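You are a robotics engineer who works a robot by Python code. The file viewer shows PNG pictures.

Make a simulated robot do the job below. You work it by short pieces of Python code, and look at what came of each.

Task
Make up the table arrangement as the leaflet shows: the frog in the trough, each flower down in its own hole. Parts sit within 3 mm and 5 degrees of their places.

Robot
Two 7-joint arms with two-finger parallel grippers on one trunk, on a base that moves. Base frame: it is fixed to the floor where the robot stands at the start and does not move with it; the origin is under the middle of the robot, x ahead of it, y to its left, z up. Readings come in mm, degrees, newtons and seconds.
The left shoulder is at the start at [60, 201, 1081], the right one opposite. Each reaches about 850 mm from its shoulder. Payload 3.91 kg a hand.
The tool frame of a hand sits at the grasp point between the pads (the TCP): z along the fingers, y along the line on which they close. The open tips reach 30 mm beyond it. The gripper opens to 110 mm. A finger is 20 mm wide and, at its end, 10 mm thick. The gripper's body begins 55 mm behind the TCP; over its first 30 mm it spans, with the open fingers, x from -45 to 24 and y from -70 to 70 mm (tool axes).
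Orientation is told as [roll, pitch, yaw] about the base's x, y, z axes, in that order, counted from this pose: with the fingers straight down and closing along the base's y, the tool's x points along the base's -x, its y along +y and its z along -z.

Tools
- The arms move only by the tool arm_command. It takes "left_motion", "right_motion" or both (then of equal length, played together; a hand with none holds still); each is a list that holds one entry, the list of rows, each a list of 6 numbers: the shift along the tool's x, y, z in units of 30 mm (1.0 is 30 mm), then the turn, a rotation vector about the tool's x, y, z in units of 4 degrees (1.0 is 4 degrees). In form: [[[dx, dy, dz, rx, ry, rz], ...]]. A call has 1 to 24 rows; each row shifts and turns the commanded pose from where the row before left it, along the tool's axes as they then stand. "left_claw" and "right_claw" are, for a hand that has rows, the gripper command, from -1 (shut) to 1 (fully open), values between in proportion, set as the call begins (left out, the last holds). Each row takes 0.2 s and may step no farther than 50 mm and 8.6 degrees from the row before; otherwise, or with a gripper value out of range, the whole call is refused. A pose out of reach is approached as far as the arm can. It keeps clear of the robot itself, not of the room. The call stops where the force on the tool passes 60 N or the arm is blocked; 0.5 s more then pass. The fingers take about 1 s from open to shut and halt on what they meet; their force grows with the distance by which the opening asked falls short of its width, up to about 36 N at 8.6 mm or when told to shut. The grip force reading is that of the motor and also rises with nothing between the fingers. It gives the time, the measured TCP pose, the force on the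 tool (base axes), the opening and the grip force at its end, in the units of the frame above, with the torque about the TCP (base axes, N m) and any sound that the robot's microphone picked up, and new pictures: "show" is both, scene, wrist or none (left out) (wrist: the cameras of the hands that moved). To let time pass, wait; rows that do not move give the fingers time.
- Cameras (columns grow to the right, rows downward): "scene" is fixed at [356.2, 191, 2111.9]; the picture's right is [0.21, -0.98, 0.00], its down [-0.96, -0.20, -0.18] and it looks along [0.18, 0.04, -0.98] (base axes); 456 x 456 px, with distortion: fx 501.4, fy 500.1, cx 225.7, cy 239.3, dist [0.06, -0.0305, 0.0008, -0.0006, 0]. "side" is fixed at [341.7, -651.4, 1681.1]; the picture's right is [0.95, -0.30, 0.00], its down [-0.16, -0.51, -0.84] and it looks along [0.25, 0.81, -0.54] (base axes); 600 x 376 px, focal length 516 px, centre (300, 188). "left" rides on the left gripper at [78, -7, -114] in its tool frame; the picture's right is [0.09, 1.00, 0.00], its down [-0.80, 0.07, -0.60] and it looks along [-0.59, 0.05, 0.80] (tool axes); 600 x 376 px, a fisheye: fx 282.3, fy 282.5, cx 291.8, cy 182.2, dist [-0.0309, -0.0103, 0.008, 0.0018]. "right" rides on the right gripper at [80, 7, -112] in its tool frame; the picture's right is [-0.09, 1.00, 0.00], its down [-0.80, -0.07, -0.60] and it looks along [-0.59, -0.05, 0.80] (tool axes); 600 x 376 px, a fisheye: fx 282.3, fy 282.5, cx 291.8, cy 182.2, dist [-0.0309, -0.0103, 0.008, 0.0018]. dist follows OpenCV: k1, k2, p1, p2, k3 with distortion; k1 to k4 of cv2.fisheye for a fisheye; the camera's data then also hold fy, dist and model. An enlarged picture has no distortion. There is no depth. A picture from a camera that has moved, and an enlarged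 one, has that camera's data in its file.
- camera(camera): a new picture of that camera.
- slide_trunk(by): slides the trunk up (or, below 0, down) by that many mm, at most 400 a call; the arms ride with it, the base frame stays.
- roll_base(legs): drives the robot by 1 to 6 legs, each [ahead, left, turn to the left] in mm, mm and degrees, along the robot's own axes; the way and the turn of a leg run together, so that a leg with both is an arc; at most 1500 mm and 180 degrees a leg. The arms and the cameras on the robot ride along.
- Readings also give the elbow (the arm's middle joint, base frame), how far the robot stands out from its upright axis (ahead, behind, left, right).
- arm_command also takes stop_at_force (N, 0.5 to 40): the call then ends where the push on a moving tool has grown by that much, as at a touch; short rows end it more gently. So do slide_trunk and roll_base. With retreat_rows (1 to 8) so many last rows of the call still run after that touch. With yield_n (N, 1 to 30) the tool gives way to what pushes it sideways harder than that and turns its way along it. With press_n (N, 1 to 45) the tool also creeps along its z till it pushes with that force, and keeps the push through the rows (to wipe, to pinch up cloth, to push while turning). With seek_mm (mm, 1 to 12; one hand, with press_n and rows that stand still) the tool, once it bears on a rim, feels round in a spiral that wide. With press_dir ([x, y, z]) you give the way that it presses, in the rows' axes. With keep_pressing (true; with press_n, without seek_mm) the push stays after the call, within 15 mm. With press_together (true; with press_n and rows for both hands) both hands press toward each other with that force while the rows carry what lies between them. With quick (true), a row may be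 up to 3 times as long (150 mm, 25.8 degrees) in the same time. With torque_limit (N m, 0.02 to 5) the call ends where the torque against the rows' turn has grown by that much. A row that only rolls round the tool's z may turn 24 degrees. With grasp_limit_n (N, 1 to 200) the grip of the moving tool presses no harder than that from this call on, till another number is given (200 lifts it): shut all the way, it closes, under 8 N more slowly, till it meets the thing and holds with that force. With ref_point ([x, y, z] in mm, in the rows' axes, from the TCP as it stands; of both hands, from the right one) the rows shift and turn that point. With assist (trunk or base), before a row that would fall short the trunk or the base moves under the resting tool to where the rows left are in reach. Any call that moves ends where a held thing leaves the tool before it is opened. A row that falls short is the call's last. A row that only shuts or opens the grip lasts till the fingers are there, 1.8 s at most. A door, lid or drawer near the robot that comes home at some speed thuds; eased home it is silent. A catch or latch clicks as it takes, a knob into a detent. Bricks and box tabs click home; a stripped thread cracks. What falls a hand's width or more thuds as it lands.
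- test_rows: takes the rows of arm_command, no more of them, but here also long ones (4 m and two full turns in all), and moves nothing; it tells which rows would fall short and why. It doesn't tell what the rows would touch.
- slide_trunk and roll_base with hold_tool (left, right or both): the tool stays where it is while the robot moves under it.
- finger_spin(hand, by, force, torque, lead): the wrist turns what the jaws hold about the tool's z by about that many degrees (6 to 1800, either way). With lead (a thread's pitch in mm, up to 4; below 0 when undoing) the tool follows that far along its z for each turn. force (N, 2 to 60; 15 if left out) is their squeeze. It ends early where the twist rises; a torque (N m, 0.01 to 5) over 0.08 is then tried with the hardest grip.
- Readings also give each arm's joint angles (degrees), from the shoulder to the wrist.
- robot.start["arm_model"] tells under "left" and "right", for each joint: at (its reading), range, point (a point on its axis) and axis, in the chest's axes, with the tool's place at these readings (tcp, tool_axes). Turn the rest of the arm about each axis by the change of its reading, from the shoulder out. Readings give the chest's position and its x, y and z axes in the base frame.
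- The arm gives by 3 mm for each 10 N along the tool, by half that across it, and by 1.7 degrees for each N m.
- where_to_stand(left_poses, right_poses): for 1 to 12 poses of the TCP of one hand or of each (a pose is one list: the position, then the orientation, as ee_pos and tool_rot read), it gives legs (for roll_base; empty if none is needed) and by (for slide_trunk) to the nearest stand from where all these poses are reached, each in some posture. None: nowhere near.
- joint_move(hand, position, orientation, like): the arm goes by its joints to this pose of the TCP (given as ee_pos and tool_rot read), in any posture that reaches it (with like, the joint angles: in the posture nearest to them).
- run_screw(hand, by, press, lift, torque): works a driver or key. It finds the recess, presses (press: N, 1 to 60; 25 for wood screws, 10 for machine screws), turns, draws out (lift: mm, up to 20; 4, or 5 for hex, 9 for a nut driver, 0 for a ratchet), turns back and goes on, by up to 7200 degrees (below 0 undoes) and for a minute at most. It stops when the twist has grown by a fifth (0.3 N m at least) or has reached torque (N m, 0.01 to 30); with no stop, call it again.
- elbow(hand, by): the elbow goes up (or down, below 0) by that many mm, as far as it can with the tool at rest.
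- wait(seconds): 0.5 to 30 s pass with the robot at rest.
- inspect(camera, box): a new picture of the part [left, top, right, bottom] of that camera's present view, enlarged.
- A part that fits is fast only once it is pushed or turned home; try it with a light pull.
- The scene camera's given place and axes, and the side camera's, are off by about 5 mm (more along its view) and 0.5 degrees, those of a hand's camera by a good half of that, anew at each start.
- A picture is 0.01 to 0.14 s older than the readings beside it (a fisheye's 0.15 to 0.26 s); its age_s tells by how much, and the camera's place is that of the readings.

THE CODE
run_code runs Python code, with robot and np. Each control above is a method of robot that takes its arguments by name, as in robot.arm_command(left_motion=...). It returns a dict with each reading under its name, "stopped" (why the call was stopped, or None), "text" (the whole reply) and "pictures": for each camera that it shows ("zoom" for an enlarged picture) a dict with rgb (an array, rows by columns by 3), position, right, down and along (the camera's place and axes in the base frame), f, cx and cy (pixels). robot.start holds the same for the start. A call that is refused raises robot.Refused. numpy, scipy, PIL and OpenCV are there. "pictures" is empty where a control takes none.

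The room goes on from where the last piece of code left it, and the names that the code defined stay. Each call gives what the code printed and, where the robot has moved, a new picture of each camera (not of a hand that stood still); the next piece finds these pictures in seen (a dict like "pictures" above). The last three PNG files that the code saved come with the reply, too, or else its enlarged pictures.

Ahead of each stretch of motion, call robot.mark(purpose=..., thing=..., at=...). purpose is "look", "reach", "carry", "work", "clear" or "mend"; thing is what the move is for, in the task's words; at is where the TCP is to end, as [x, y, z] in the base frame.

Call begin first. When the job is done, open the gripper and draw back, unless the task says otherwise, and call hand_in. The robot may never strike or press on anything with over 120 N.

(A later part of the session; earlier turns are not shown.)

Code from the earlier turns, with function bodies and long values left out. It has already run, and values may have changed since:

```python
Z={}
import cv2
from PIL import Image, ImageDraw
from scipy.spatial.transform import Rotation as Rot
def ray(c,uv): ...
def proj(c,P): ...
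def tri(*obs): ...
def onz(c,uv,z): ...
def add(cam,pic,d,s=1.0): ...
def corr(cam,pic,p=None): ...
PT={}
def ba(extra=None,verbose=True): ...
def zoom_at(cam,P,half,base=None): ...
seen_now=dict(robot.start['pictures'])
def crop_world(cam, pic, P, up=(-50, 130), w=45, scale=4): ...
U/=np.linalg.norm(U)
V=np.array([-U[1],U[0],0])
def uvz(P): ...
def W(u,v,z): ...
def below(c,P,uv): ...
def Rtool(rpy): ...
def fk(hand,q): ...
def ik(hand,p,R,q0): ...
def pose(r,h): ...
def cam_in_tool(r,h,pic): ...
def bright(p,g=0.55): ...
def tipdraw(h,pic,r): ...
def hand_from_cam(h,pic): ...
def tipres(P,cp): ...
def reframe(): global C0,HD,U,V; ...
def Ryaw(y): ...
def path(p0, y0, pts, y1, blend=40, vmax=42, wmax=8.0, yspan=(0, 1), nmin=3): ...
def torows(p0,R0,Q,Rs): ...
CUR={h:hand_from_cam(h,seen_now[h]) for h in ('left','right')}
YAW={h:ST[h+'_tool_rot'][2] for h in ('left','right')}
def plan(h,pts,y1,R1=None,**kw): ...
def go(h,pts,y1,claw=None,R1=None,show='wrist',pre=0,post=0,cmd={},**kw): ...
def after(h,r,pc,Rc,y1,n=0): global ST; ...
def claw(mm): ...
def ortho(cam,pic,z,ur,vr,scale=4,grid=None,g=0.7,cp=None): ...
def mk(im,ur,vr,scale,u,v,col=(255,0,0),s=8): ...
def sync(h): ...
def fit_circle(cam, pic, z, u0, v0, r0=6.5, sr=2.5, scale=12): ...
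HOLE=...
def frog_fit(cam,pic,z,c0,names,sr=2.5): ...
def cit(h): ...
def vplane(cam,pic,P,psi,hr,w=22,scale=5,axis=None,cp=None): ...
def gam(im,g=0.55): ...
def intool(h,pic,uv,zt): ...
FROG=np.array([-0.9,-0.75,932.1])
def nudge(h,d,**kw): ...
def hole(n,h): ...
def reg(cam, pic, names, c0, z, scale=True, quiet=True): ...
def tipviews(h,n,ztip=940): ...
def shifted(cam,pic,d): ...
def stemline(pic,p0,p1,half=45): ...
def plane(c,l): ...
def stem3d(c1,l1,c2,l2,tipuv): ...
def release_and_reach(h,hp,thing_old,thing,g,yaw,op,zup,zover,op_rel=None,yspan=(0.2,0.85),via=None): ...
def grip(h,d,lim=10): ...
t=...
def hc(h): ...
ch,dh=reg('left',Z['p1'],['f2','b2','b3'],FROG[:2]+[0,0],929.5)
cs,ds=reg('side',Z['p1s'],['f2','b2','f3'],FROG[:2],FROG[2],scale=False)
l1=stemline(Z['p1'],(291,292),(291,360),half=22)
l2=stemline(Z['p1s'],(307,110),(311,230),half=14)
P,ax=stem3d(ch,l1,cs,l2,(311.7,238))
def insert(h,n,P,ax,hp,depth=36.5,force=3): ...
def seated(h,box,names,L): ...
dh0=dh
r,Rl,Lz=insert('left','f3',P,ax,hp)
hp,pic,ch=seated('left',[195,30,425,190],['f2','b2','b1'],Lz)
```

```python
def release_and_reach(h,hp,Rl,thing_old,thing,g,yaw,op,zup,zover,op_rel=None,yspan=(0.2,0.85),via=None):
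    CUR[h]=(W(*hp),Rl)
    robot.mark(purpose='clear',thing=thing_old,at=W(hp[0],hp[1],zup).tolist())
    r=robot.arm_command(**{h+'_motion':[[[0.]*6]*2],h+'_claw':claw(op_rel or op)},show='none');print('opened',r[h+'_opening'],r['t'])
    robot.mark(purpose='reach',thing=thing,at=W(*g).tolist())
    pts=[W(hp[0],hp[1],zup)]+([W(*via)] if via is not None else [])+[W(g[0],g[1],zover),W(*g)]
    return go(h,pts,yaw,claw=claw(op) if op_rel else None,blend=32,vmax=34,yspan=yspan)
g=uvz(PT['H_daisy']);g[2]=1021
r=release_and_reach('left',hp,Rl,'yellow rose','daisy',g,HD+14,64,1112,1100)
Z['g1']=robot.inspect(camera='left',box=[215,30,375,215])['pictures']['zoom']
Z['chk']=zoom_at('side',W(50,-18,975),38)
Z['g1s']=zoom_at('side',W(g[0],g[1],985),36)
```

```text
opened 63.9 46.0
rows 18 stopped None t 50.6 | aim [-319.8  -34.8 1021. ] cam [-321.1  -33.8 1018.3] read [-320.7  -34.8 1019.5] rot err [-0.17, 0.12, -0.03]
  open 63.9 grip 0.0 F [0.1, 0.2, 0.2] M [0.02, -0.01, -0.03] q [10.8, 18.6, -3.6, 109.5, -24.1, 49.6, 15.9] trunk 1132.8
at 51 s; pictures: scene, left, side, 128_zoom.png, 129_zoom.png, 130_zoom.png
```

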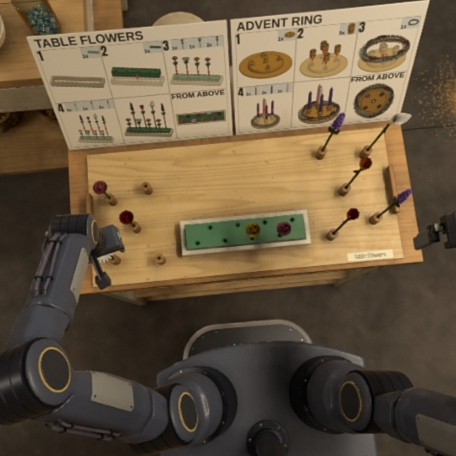

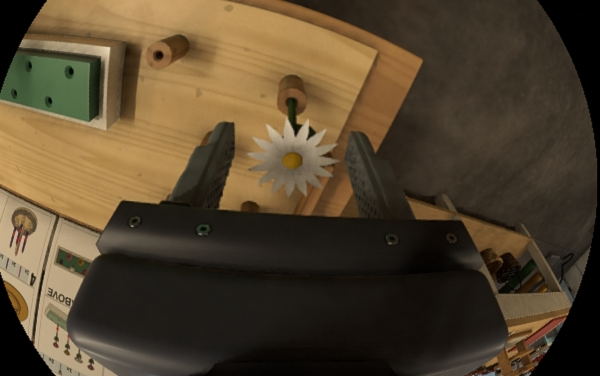

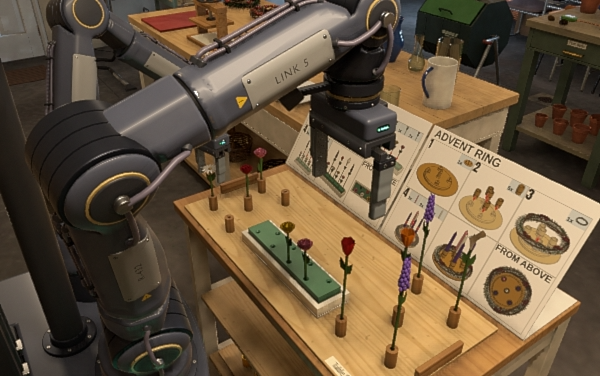

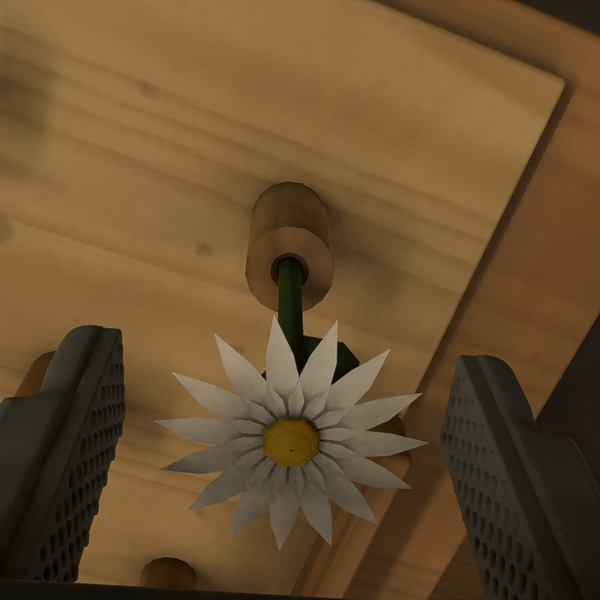

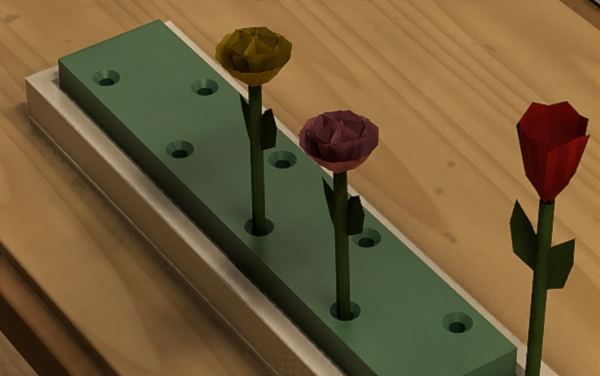

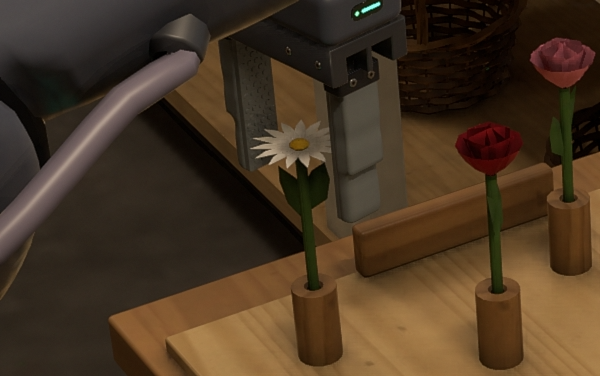

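```python
pic=Z['g1']
print('head',[intool('left',pic,(290.5,441),z) for z in (5,7,9)],'holder',intool('left',pic,(290,269),89.7))
r=grip('left',[1.0,0.4,0])
Z['g2']=robot.inspect(camera='left',box=[215,30,375,215])['pictures']['zoom']
Z['g1s']=zoom_at('side',W(g[0],g[1],985),36)
```

```text
head [array([3.4, 0.1, 5. ]), array([2.1, 0.2, 7. ]), array([0.8, 0.3, 9. ])] holder [ 1.9  0.5 89.7]
rows 3 stopped None t 53.3 | aim [-319.9  -35.9 1021. ] cam [-319.5  -35.  1016.9] read [-318.2  -35.6 1018.9] rot err [0.01, 0.24, -0.12]
  open 44.4 grip 7.9 F [-0.9, 1.8, 1.7] M [0.19, 0.08, -0.01] q [10.6, 18.3, -3.7, 109.8, -24.2, 49.6, 16.1] trunk 1132.9
at 54 s; pictures: scene, left, side, 134_zoom.png, 135_zoom.png
```

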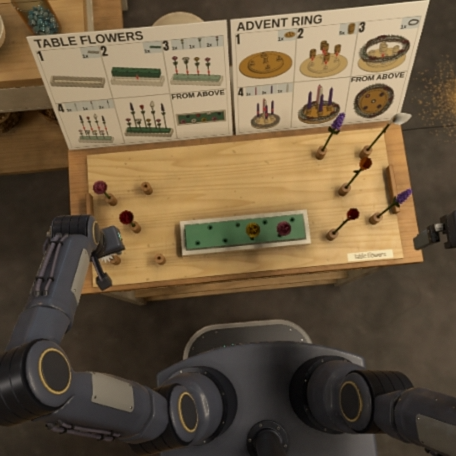

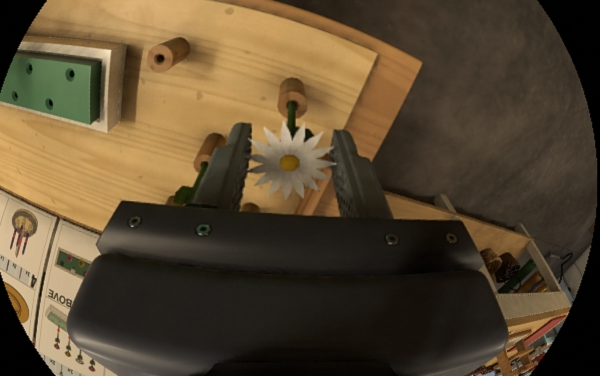

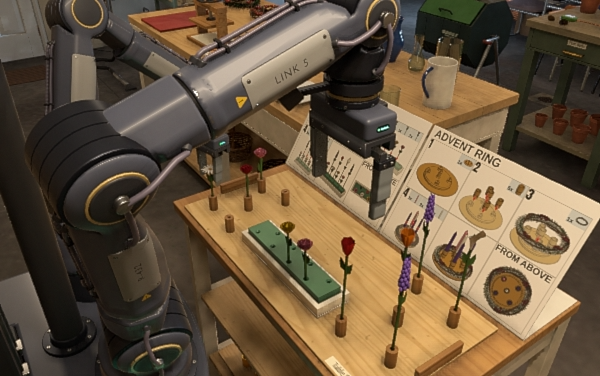

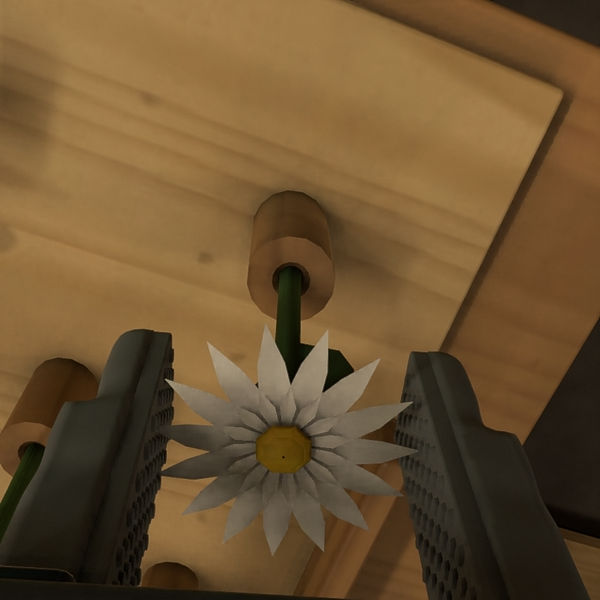

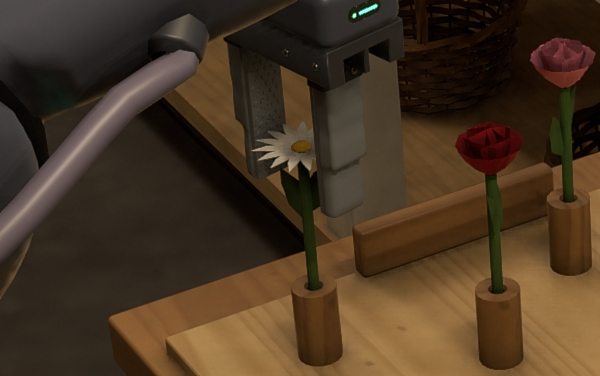

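```python
def carry(h,thing,n,yaw,up=80,over=74,hov=53,via=None,yspan=(0.25,0.92),bl=None):
    p0=uvz(CUR[h][0]);t=np.r_[FROG[:2]+HOLE[n],FROG[2]];zg=p0[2]
    robot.mark(purpose='carry',thing=thing,at=W(t[0],t[1],zg+12).tolist())
    pts=[W(p0[0],p0[1],zg+up)]+[W(v[0],v[1],zg+up) for v in (via or [])]+[W(t[0],t[1],zg+over),W(t[0],t[1],zg+hov)]
    r=go(h,pts,yaw,blend=bl or [28]+[50]*len(via or [])+[20],vmax=30,yspan=yspan)
    return r,t
r,t=carry('left','daisy','f2',HD-30,hov=55)
Z['p1']=robot.inspect(camera='left',box=[195,35,395,175])['pictures']['zoom']
Z['p1s']=zoom_at('side',W(t[0],t[1],965),38)
```

```text
rows 16 stopped None t 57.6 | aim [ -50.4  -18.2 1076. ] cam [ -49.3  -19.9 1074.3] read [ -48.5  -18.4 1076.5] rot err [-0.43, -0.12, 0.22]
  open 42.9 grip 6.3 F [0.3, 0.2, 0.1] M [0.01, 0.04, 0.02] q [-15.1, 31.0, 16.5, 100.3, -28.6, 63.2, 17.1] trunk 1132.6
at 58 s; pictures: scene, left, side, 138_zoom.png, 139_zoom.png
```

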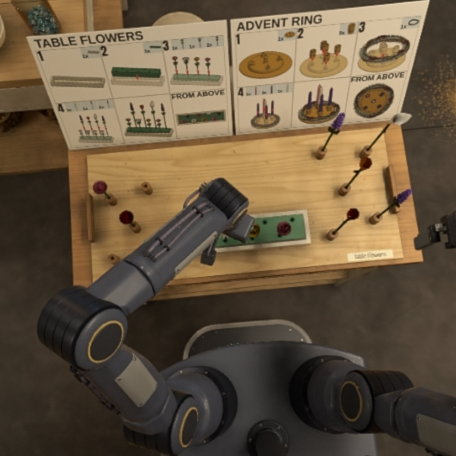

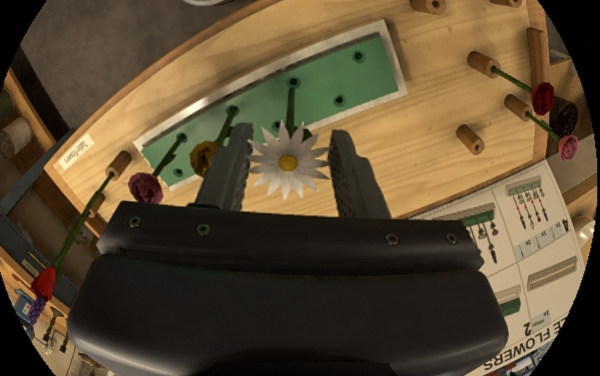

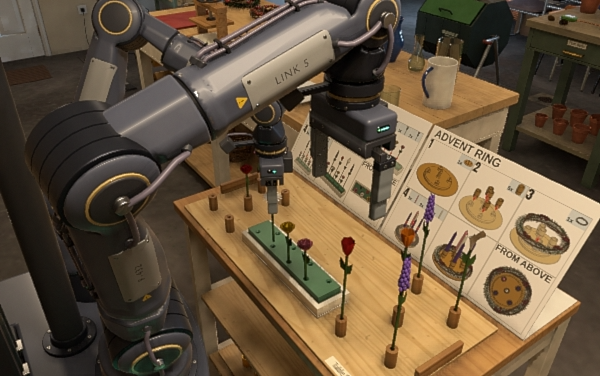

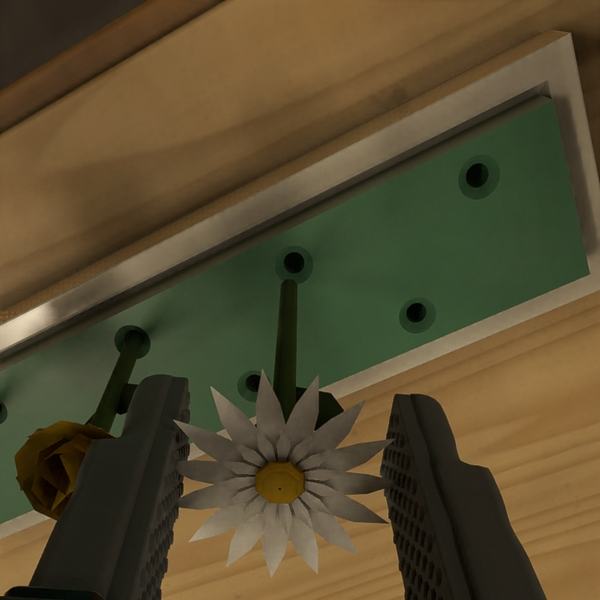

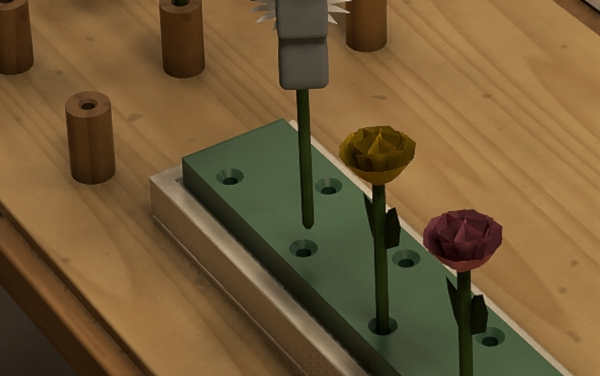

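```python
ch,dh=reg('left',Z['p1'],['f1','b1','f2'],FROG[:2]+[0,-1],929.8)
cs,ds=reg('side',Z['p1s'],['f1','b1','f2'],FROG[:2],FROG[2],scale=False)
l1=stemline(Z['p1'],(288,292),(286,365),half=18);l2=stemline(Z['p1s'],(303,96),(307,220),half=14)
P,ax=stem3d(ch,l1,cs,l2,(307.5,228.5))
print('tip - hole',(uvz(P)-t).round(2).tolist());hp=hc('left')+dh;print('hand',hp,'hand - tip',hp-uvz(P))
```

```text
reg left   centre [-0.88, -2.35, 929.32] yaw 0.16 scale 0.9981 res [0.01, 0.02, 0.01] | rel. hand [48.39, 17.51, -145.02]
  reg side [[-0.69, -0.86], [-0.72, -0.85], [-0.7, -0.86]]
  line [(np.float64(288.5), 292), (np.float64(285.1), 364)] width 17.5 res 0.05
  line [(np.float64(302.4), 96), (np.float64(307.5), 219)] width 10.2 res 0.09
  tip [-47.86, -16.81, 944.41] lean (deg) to u,v [0.17, -0.87] plane angle 87
tip - hole [2.54, 1.44, 12.31]
hand [ -49.3  -18.3 1077.1] hand - tip [ -1.4  -1.4 132.7]
at 58 s; pictures: none, as the robot has not moved
```

```python
dh0=dh
r,Rl,Lz=insert('left','f2',P,ax,hp)
hp,pic,ch=seated('left',[195,30,425,190],['f1','b1','f2'],Lz)
Z['p2s']=zoom_at('side',W(t[0],t[1],975),38)
```

```text
rows 11 stopped stopped in row 11 (left hand): the force on the tool changed by as much as was asked; the commanded pose now lies on the row's line, as far along as the tool got t 60.5 | aim [ -52.2  -17.7 1028.3] cam [ -52.9  -17.3 1029.2] read [ -51.5  -17.4 1032. ] rot err [0.04, 0.04, -0.07]
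  open 42.8 grip 6.0 F [1.1, -1.0, -0.2] M [-0.09, -0.04, -0.02] q [-13.8, 35.2, 14.5, 103.0, -30.6, 56.7, 17.8] trunk 1132.5
  reg left   centre [-0.87, -0.98, 928.74] yaw 0.09 scale 0.9972 res [0.01, 0.02, 0.01] | rel. hand [52.06, 16.33, -100.46]
hand [ -53.   -17.1 1032.6] tip depth 32.3
at 61 s; pictures: scene, left, side, 142_zoom.png, 143_zoom.png
```

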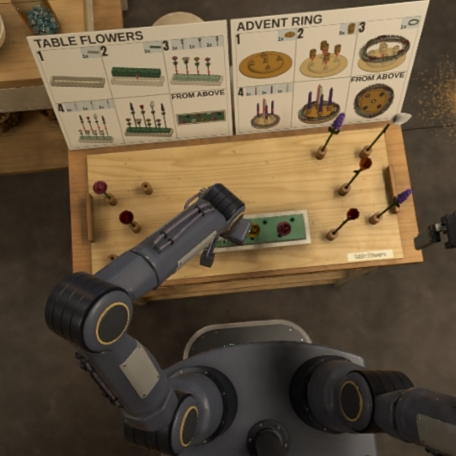

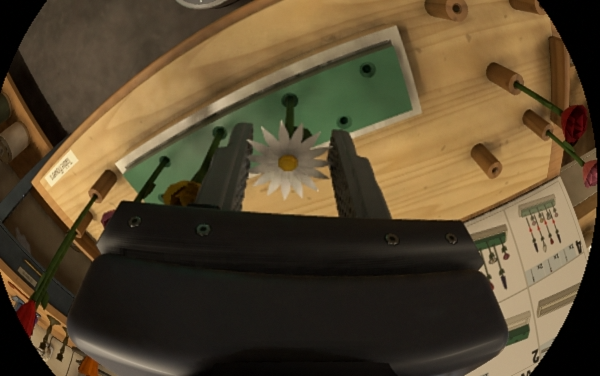

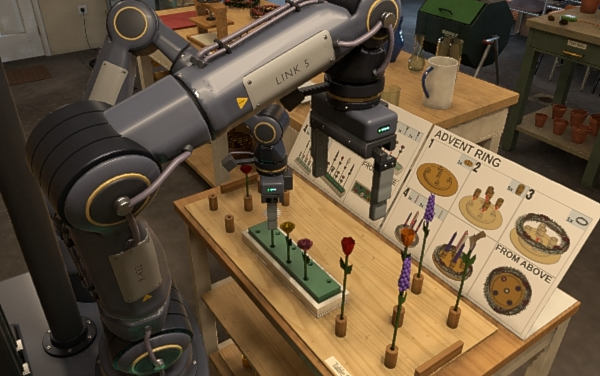

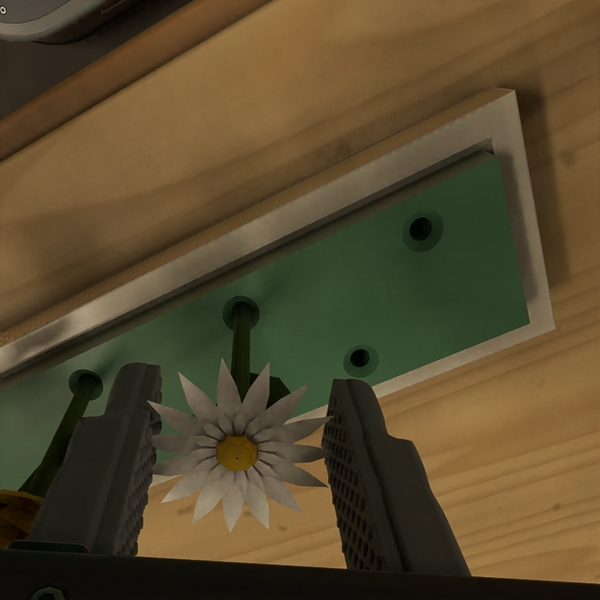

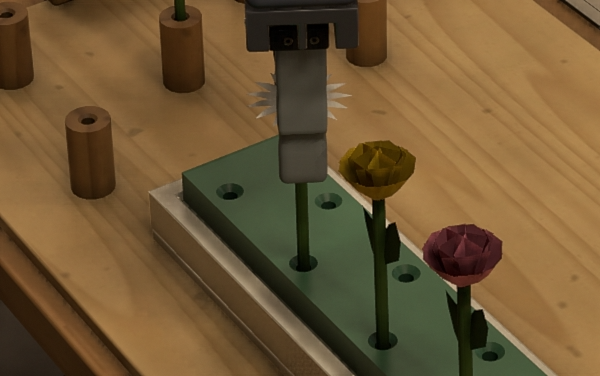

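```python
g=uvz(PT['H_pinkB']);g[2]=1023
r=release_and_reach('left',hp,Rl,'daisy','pink rose',g,HD-95,56,1112,1102,yspan=(0.2,0.82))
Z['g1']=robot.inspect(camera='left',box=[215,30,375,215])['pictures']['zoom']
Z['chk']=zoom_at('side',W(15,-18,975),44)
```

```text
opened 55.9 61.4
rows 17 stopped stopped in row 17 (left hand): the force on the tool passed its limit at 63 N (the readings are from after the stop); the commanded pose is now the measured one t 65.8 | aim [-319.7  114.4 1023. ] cam [-316.6  101.9 1055.5] read [-317.5  103.5 1056.7] rot err [-0.48, 3.42, -0.84]
  open 62.4 grip 3.1 F [-1.0, -2.5, 3.7] M [-0.12, 0.07, 0.0] q [20.6, 38.5, 21.2, 72.9, -34.9, 76.0, -87.6] trunk 1133.2
at 66 s; hardest force stop 63 N; pictures: scene, left, side, 147_zoom.png, 148_zoom.png
```

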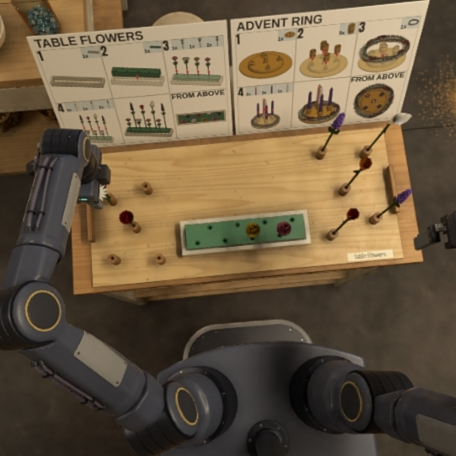

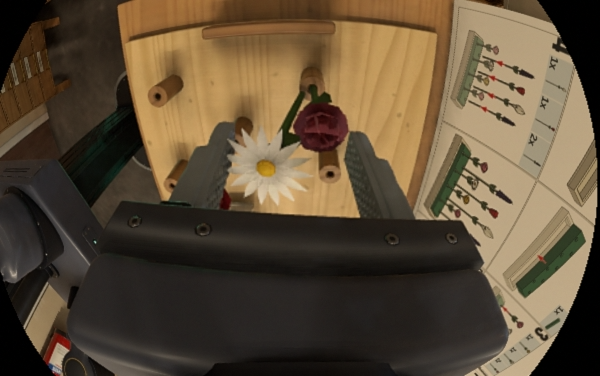

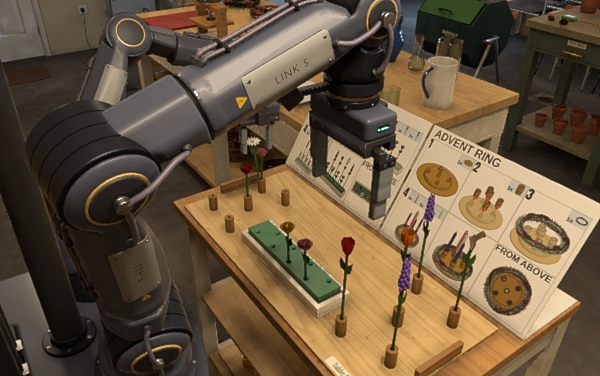

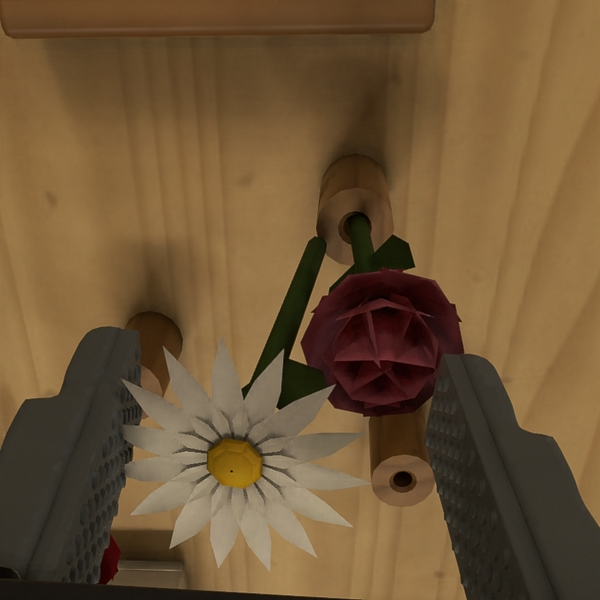

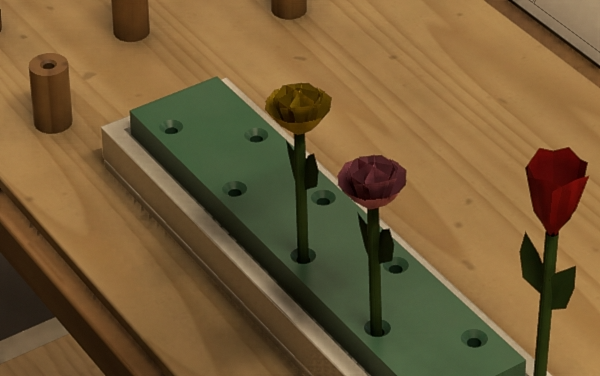

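```python
print(r['text'])
Z['m1']=zoom_at('side',W(-318,105,990),34)
Z['m2']=zoom_at('scene',W(-318,105,1000),30)
Z['m3']=robot.inspect(camera='left',box=[215,115,305,205])['pictures']['zoom']
Z['m4']=robot.inspect(camera='left',box=[275,60,375,160])['pictures']['zoom']
Image.fromarray(np.hstack([cv2.resize(gam(Z['m1']['rgb']),(957,600),interpolation=cv2.INTER_CUBIC),cv2.resize(gam(Z['m2']['rgb']),(600,600))])).save('a.png')
Image.fromarray(np.hstack([gam(Z['m3']['rgb']),gam(Z['m4']['rgb'])])).save('b.png')
```

```text
t: 65.8
left_ee_pos: [605.2, 541.6, 1056.7]
left_tool_rot: [-3.5, 0.2, -78.6]
left_force: [-1.0, -2.5, 3.7]
left_moment: [-0.12, 0.07, 0.0]
left_opening: 62.4
left_grasp_force: 3.1
left_joint angles: [20.6, 38.5, 21.2, 72.9, -34.9, 76.0, -87.6]
left_elbow: [322.0, 495.0, 1356.9]
right_ee_pos: [573.2, -128.0, 1340.2]
right_tool_rot: [0.0, 0.1, 16.4]
right_force: [-0.6, 0.4, -0.4]
right_moment: [0.04, 0.01, 0.02]
right_opening: 109.9
right_grasp_force: 0.0
right_joint angles: [6.5, -6.1, 13.1, 79.4, -19.5, 107.9, 0.7]
right_elbow: [289.6, -214.9, 1450.3]
left joints allow a turn about the tool's z of: [90.0, -310.0]
trunk travel left (down, up): [-578.0, 12.0]
robot x, y, heading: [178.9, 77.4, 16.4]
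stands out: [604.0, 287.0, 433.0, 380.0]
chest position: [177.4, 77.3, 1133.2]
chest axes: [[0.9593, 0.2824, -0.0003], [-0.2824, 0.9593, 0.0004], [0.0004, -0.0003, 1.0]]
stops so far: 1, the hardest at 63 N
stopped in row 17 (left hand): the force on the tool passed its limit at 63 N (the readings are from after the stop); the commanded pose is now the measured one
at 66 s; pictures: a.png, b.png
```

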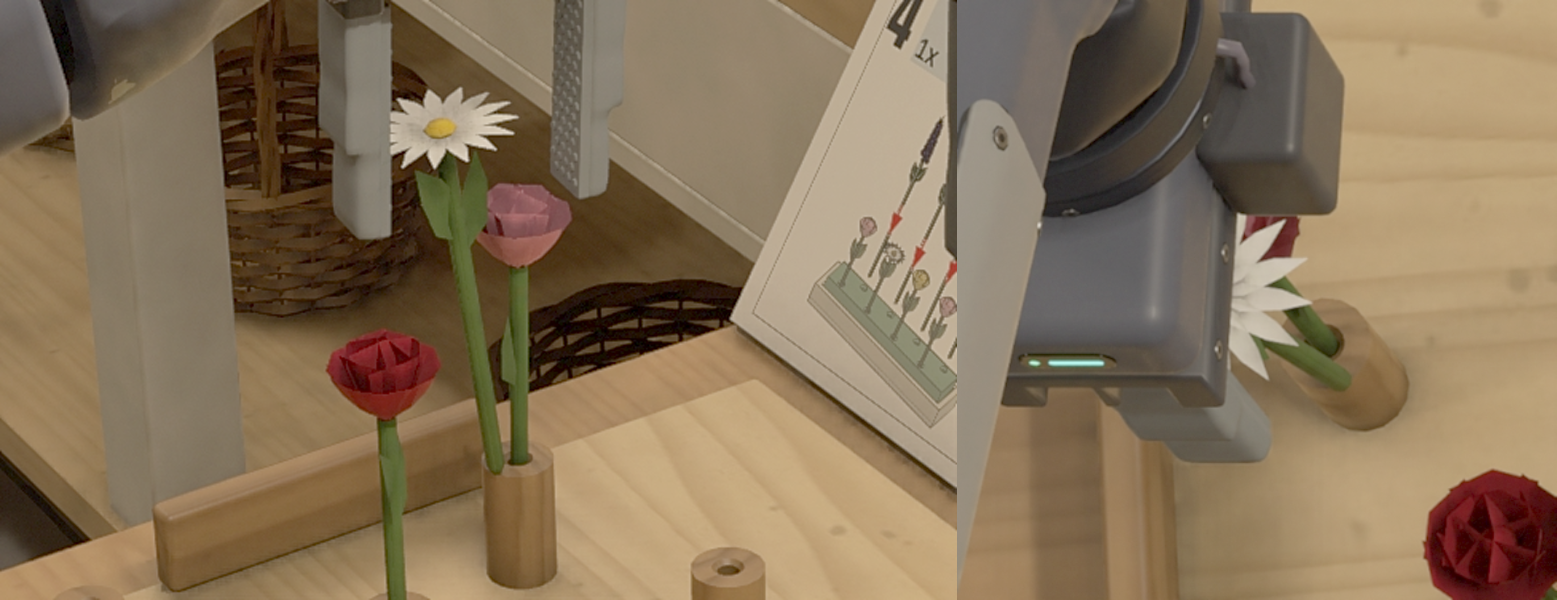

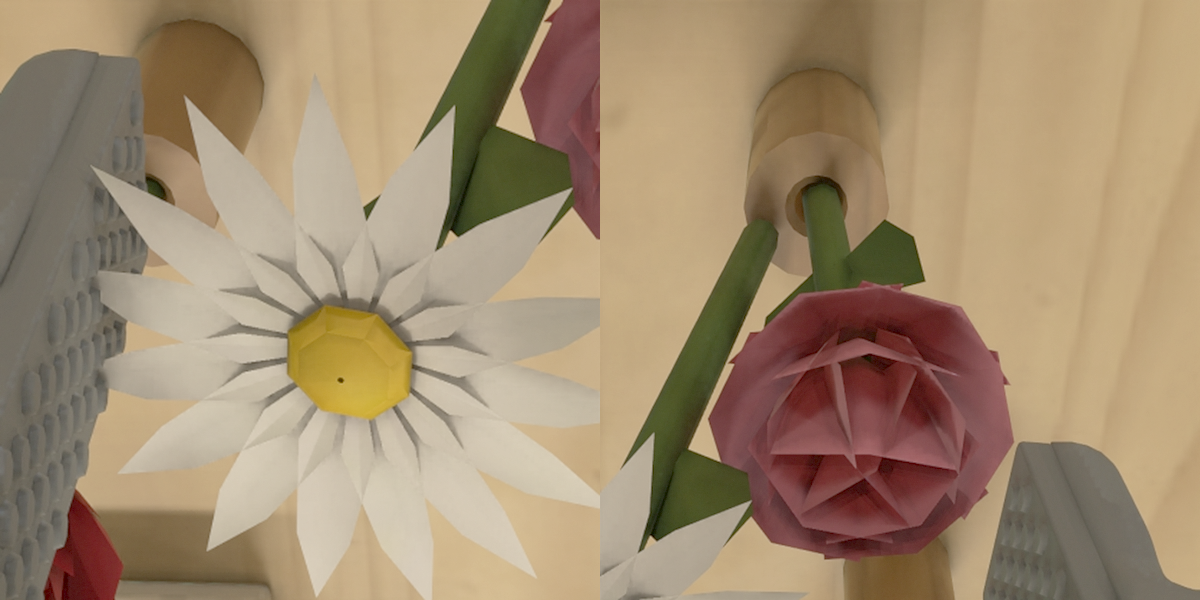

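```python
h='left';sync(h);p,R=CUR[h]
print('daisy centre',[intool(h,Z['m3'],(349,362),z) for z in (0,2,4,6)])
cm=corr(h,Z['m3']);Pd,e=tri((cm,(349,362)),(corr('side',Z['m1']),(438*600/957,127*600/957)));print(uvz(Pd),e,R.T@(Pd-p))
robot.mark(purpose='mend',thing='daisy',at=(p-8.5*V).tolist())
ss=[0,0.1,0.25,0.42,0.6,0.77,0.92,1.0,1.0]
Q=[p-8.5*s*V+np.array([0,0,0.8*s]) for s in ss]
r=robot.arm_command(left_motion=[torows(p,R,Q,[R]*len(Q))],left_claw=-1,grasp_limit_n=4,stop_at_force=12,show='wrist')
after(h,r,Q[-1],R,YAW[h],len(Q))
Z['m1']=zoom_at('side',W(-318,105,990),34)
Z['m3']=robot.inspect(camera='left',box=[215,30,375,215])['pictures']['zoom']
```

```text
daisy centre [array([  0.9, -12.2,   0. ]), array([ -0.4, -12.3,   2. ]), array([ -1.8, -12.4,   4. ]), array([ -3.1, -12.5,   6. ])]
[-316.4   88.9 1055.5] [1.4 1.4] [ -1.6 -12.9   0.7]
rows 9 stopped None t 73.2 | aim [-316.6   93.4 1056.3] cam [-317.5   91.1 1054.4] read [-318.9   91.6 1057.6] rot err [-0.09, -0.39, 0.04]
  open 43.3 grip 3.6 F [-4.5, -1.9, 5.9] M [-0.07, 0.11, -0.04] q [21.5, 36.7, 21.4, 75.9, -34.4, 74.4, -87.4] trunk 1133.4
at 74 s; pictures: scene, left, side, 155_zoom.png, 156_zoom.png
```

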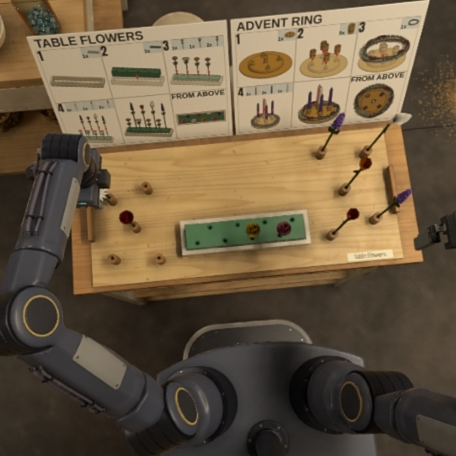

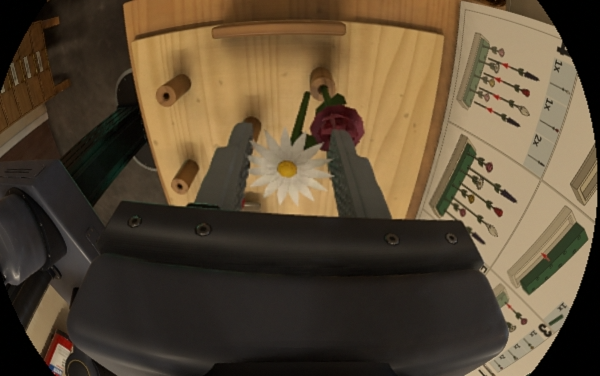

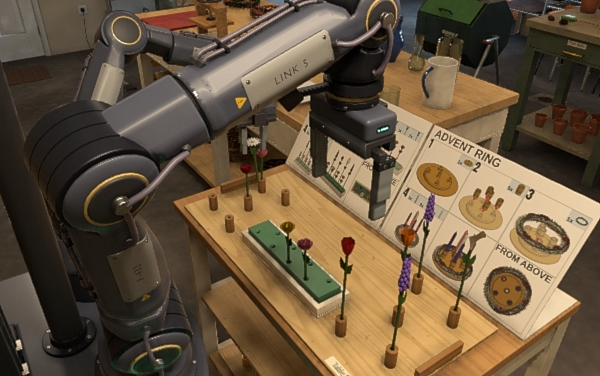

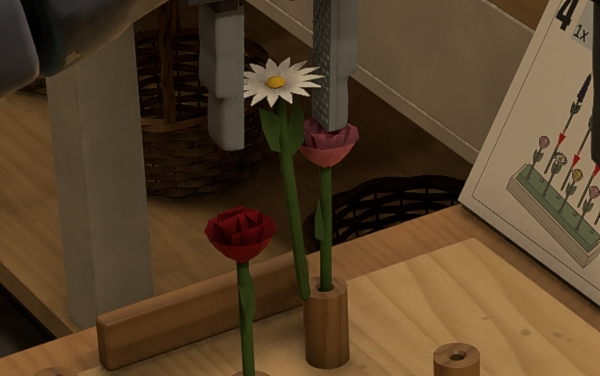

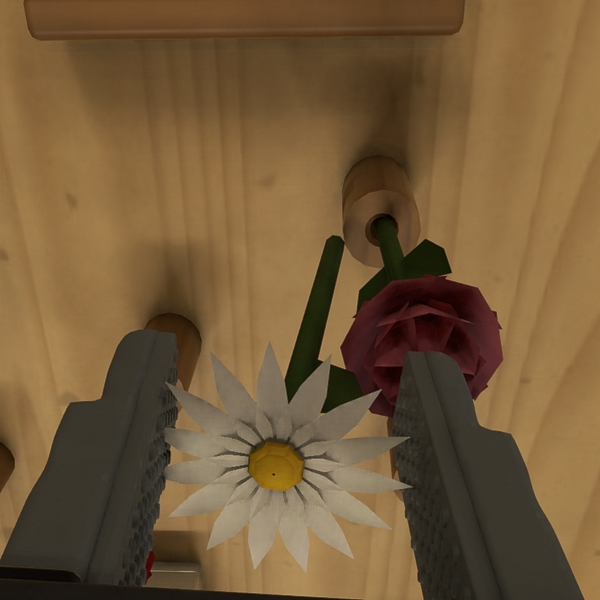

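```python
h='left';p,R=CUR[h]
robot.mark(purpose='mend',thing='daisy',at=W(-50,-18,1075).tolist())
D=[(0,-1.5,2.5),(1,-4.5,7),(3.5,-8.5,14),(8,-11.5,22),(12,-12.5,28)]
Q=[p+d[0]*U+d[1]*V+np.array([0,0,d[2]]) for d in D]
r=robot.arm_command(left_motion=[torows(p,R,Q,[R]*len(Q))],show='wrist')
after(h,r,Q[-1],R,YAW[h],len(Q))
Z['m1']=zoom_at('side',W(-310,95,1005),38)
Z['m3']=robot.inspect(camera='left',box=[215,30,375,215])['pictures']['zoom']
Z['chk']=robot.inspect(camera='scene',box=[170,190,320,270])['pictures']['zoom']
print('frog',[ (fit_circle('scene',Z['chk'],FROG[2],*(FROG[:2]+HOLE[n]),sr=3)[0][:2]-HOLE[n]).round(1).tolist() for n in ['f1','f2','b1','b4']])
```

```text
rows 5 stopped None t 75.8 | aim [-304.6   80.9 1084.3] cam [-307.5   78.2 1082.7] read [-307.5   80.2 1084.9] rot err [0.41, -0.61, 0.39]
  open 42.5 grip 3.3 F [0.9, -0.4, -0.1] M [0.0, 0.02, -0.02] q [20.2, 32.6, 22.0, 78.4, -33.4, 76.2, -85.6] trunk 1133.9
frog [[-1.1, -0.7], [-1.0, -0.6], [-1.1, -0.6], [-0.9, -0.5]]
at 76 s; pictures: scene, left, side, 159_zoom.png, 160_zoom.png, 161_zoom.png
```

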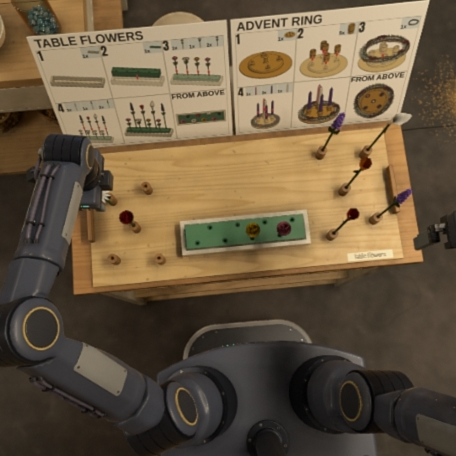

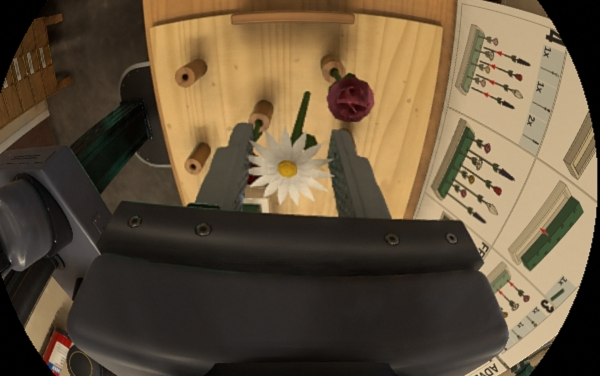

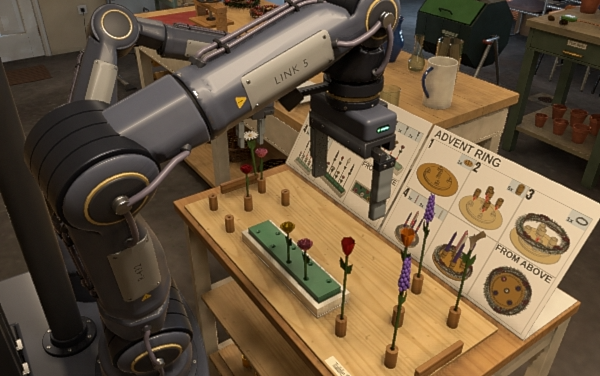

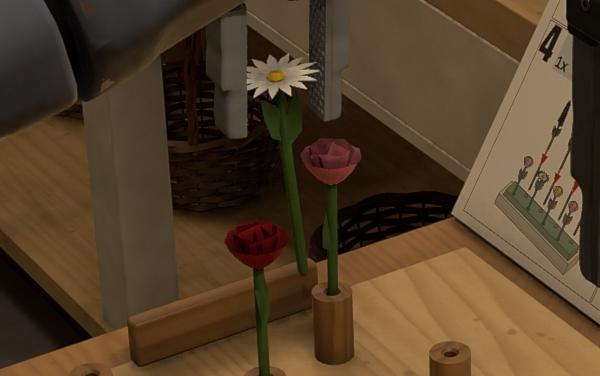

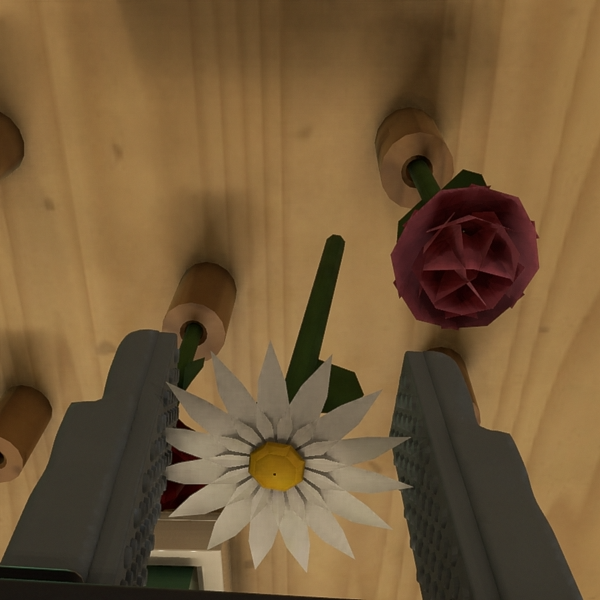

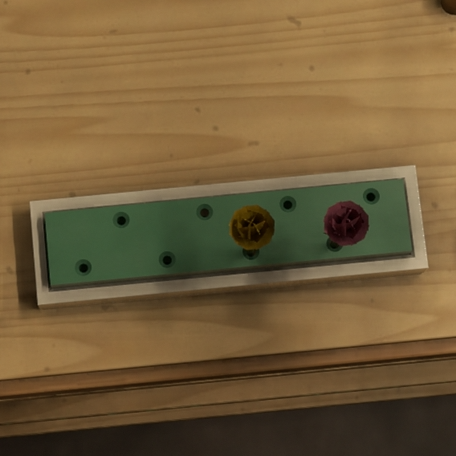

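```python
h='left';p,R=hand_from_cam(h,Z['m3']);cm=corr(h,Z['m3']);c1=corr('side',Z['m1'])
c1=dict(c1);c1['position']=c1['position']-np.array([0,0,2.5])
A,e=tri((cm,(276.5,467)),(c1,(275,76)));B,e2=tri((cm,(334.5,244)),(c1,(303,271)))
At,Bt=R.T@(A-p),R.T@(B-p);print(At,e,Bt,e2,np.linalg.norm(A-B))
axt=(At-Bt)/np.linalg.norm(At-Bt);tipt=Bt-3*axt
def upright(y,axt):
    R0=Ryaw(y);a=R0@axt;rv=np.cross(a,[0,0,1.]);rv*=np.arccos(a[2])/np.linalg.norm(rv)
    return Rot.from_rotvec(rv).as_matrix()@R0,np.degrees(np.linalg.norm(rv))
R1,ang=upright(HD-195,axt);print('tilt',ang)
t=np.r_[FROG[:2]+HOLE['f2'],FROG[2]]
pe=W(t[0],t[1],t[2]+10)-R1@tipt;print(uvz(pe))
CUR[h]=(p+np.array([0,0,2.5]),R);p0=uvz(CUR[h][0])
ptsD=[W(-250,98,p0[2]+14),W(-170,60,p0[2]+14),pe+[0,0,22],pe]
rows,Q,Rs=plan(h,ptsD,HD-195,R1=R1,blend=[30,50,20],vmax=28,yspan=(0.1,0.9))
print(len(rows),robot.test_rows(left_motion=[rows])['text'])
for q,Rr_ in zip(Q,Rs):
    tp=uvz(q+Rr_@tipt);hd=uvz(q+Rr_@At);s=(1015-tp[2])/(hd[2]-tp[2]);m=tp+(hd-tp)*s
    print(tp,'to red',round(np.hypot(m[0]+265.5,m[1]-39)),'to pink',round(np.hypot(m[0]+320,m[1]-115)))
```

```text
[-2.2 -0.9  4.3] [1.1 1.1] [ -2.9  15.5 124.9] [1.4 1.4] 121.62957486785267
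tilt 7.723489147254555
[ -48.5  -16.5 1070.9]
18 every row is in reach
[-302.3   87.9  957.4] to red 58 to pink 36
[-294.7   89.9  959.2] to red 55 to pink 39
[-281.6   93.5  962.3] to red 53 to pink 46
[-262.8   97.8  966.4] to red 56 to pink 60
[-240.8   97.1  969.5] to red 60 to pink 81
[-219.6   89.8  970.6] to red 66 to pink 103
[-199.7   79.3  970.6] to red 75 to pink 125
[-180.3   68.3  970.3] to red 88 to pink 146
[-161.5   56.9  969.9] to red 104 to pink 168
[-143.1   45.1  969.2] to red 121 to pink 189
[-125.1   32.9  968.3] to red 139 to pink 210
[-107.4   20.7  967.3] to red 158 to pink 231
[-89.9   8.7 966.4] to red 177 to pink 253
[-72.3  -3.1 965.4] to red 197 to pink 274
[-57.1 -13.2 962.9] to red 214 to pink 292
[-50.3 -17.8 953. ] to red 222 to pink 300
[-49.8 -18.4 944.8] to red 223 to pink 301
[-50.4 -18.2 942.1] to red 223 to pink 301
at 80 s; pictures: scene, side
```

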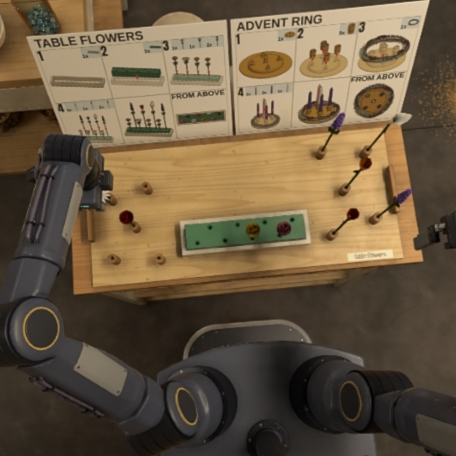

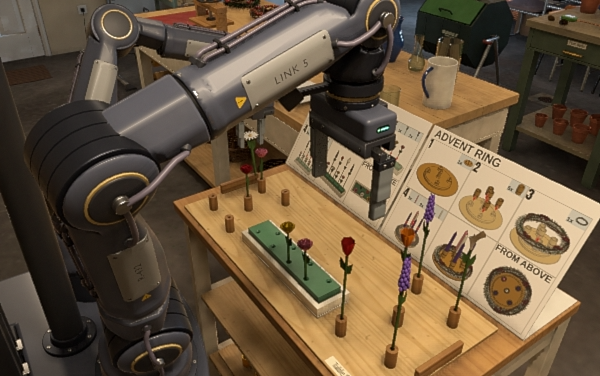

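```python
r=go(h,ptsD,HD-195,R1=R1,blend=[30,50,20],vmax=28,yspan=(0.1,0.9))
Z['p1']=robot.inspect(camera='left',box=[195,35,415,185])['pictures']['zoom']
Z['p1s']=zoom_at('side',W(t[0],t[1],975),40)
```

```text
rows 18 stopped None t 87.3 | aim [ -48.5  -16.5 1070.9] cam [ -49.2  -18.  1069.5] read [ -47.3  -13.3 1071.5] rot err [-0.6, -0.02, 0.03]
  open 42.5 grip 3.4 F [0.4, 0.1, -0.3] M [-0.03, 0.02, -0.01] q [-0.9, 39.8, 41.7, 99.3, -49.1, 75.7, -131.4] trunk 1132.5
at 88 s; pictures: scene, left, side, 166_zoom.png, 167_zoom.png
```

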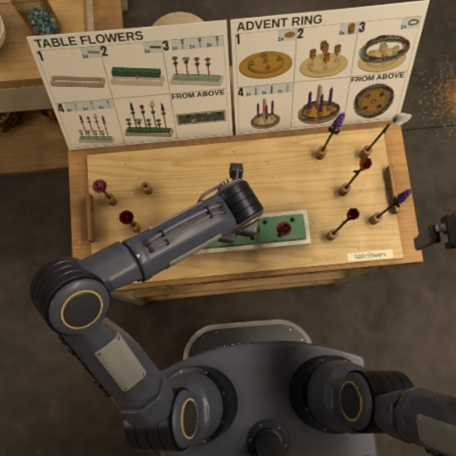

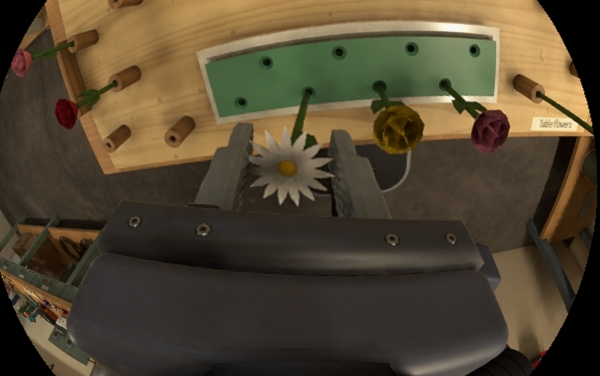

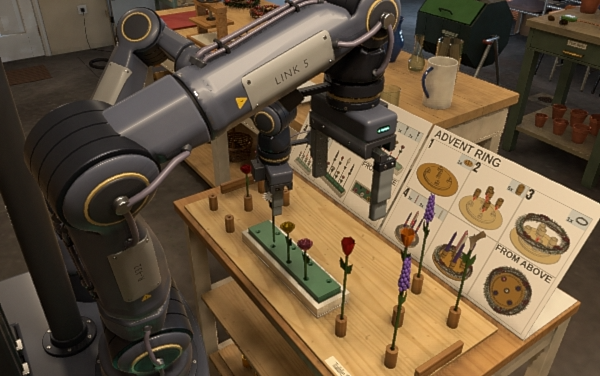

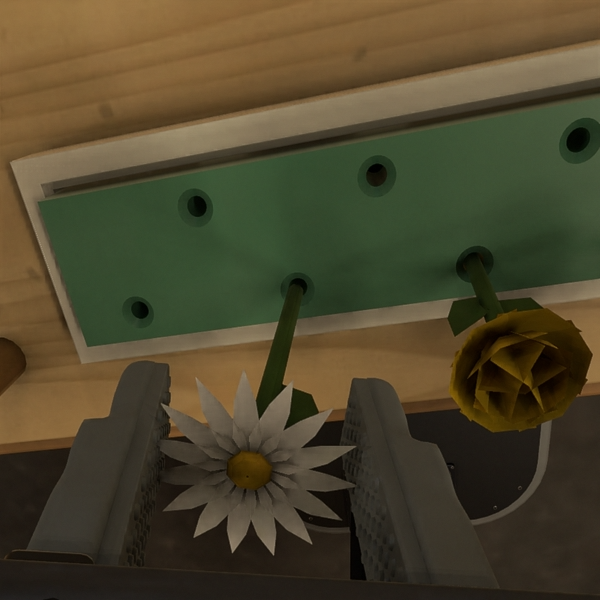

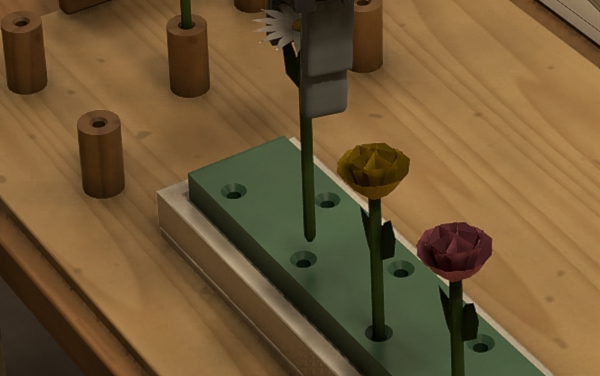

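```python
ch,dh=reg('left',Z['p1'],['f1','b1','b2','b3'],FROG[:2]+[0,-1],930)
cs,ds=reg('side',Z['p1s'],['f1','b1','f2'],FROG[:2],FROG[2],scale=False)
l1=stemline(Z['p1'],(291,305),(276,375),half=17);l2=stemline(Z['p1s'],(306,122),(310,232),half=11)
P,ax=stem3d(ch,l1,cs,l2,(310,241))
print('tip - hole',(uvz(P)-t).round(2).tolist());hp=hc('left')+dh;print('hand',hp,'hand - tip',hp-uvz(P))
```

```text
reg left   centre [-2.66, -5.05, 929.04] yaw 0.17 scale 0.9962 res [0.05, 0.01, 0.1, 0.07] | rel. hand [46.5, 12.87, -140.3]
  reg side [[-0.85, -0.67], [-0.89, -0.62], [-0.76, -0.71]]
  line [(np.float64(291.6), 305), (np.float64(273.4), 374)] width 17.6 res 0.06
  line [(np.float64(305.7), 122), (np.float64(309.2), 230)] width 10.0 res 0.14
  tip [-49.39, -14.83, 942.07] lean (deg) to u,v [-0.51, -0.03] plane angle 82
tip - hole [1.01, 3.42, 9.97]
hand [ -47.4  -13.7 1072.6] hand - tip [  2.    1.1 130.5]
at 88 s; pictures: none, as the robot has not moved
```

```python
dh0=dh
r,Rl,Lz=insert('left','f2',P,ax,hp)
hp,pic,ch=seated('left',[195,30,425,190],['b2','b1','b3'],Lz)
Z['d0']=robot.inspect(camera='left',box=[215,30,375,215])['pictures']['zoom']
dep=FROG[2]-(hp[2]-Lz)
if 30.5<dep<35:
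    CUR[h]=(W(*hp),Rl)
    r=robot.arm_command(left_motion=[[[0.]*6]*4],left_claw=claw(54),show='wrist');after(h,r,*CUR[h],YAW[h])
    Z['d1']=robot.inspect(camera='left',box=[215,30,375,215])['pictures']['zoom']
```

```text
rows 11 stopped stopped in row 11 (left hand): the force on the tool changed by as much as was asked; the commanded pose now lies on the row's line, as far along as the tool got t 90.5 | aim [ -47.3  -17.1 1026.1] cam [ -47.9  -20.8 1027.3] read [ -47.4  -18.3 1028.3] rot err [0.19, -0.03, -0.04]
  open 42.5 grip 3.0 F [-0.7, 0.5, 0.9] M [0.05, 0.06, 0.03] q [-1.4, 43.5, 38.6, 102.3, -53.2, 70.7, -127.6] trunk 1132.4
  reg left   centre [-1.87, -6.02, 929.91] yaw -0.01 scale 1.0042 res [0.01, 0.01, 0.01] | rel. hand [45.99, 14.79, -97.38]
hand [ -46.9  -15.5 1029.5] tip depth 33.1
rows 0 stopped None t 92.7 | aim [ -46.9  -15.5 1029.5] cam [ -47.3  -19.7 1026.8] read [ -47.3  -18.  1028. ] rot err [0.06, 0.07, -0.01]
  open 53.9 grip 0.1 F [-1.6, 0.0, 1.5] M [-0.02, 0.12, 0.01] q [-1.4, 43.7, 38.6, 102.1, -53.1, 70.9, -127.9] trunk 1132.5
at 93 s; pictures: scene, left, side, 170_zoom.png, 171_zoom.png, 173_zoom.png
```

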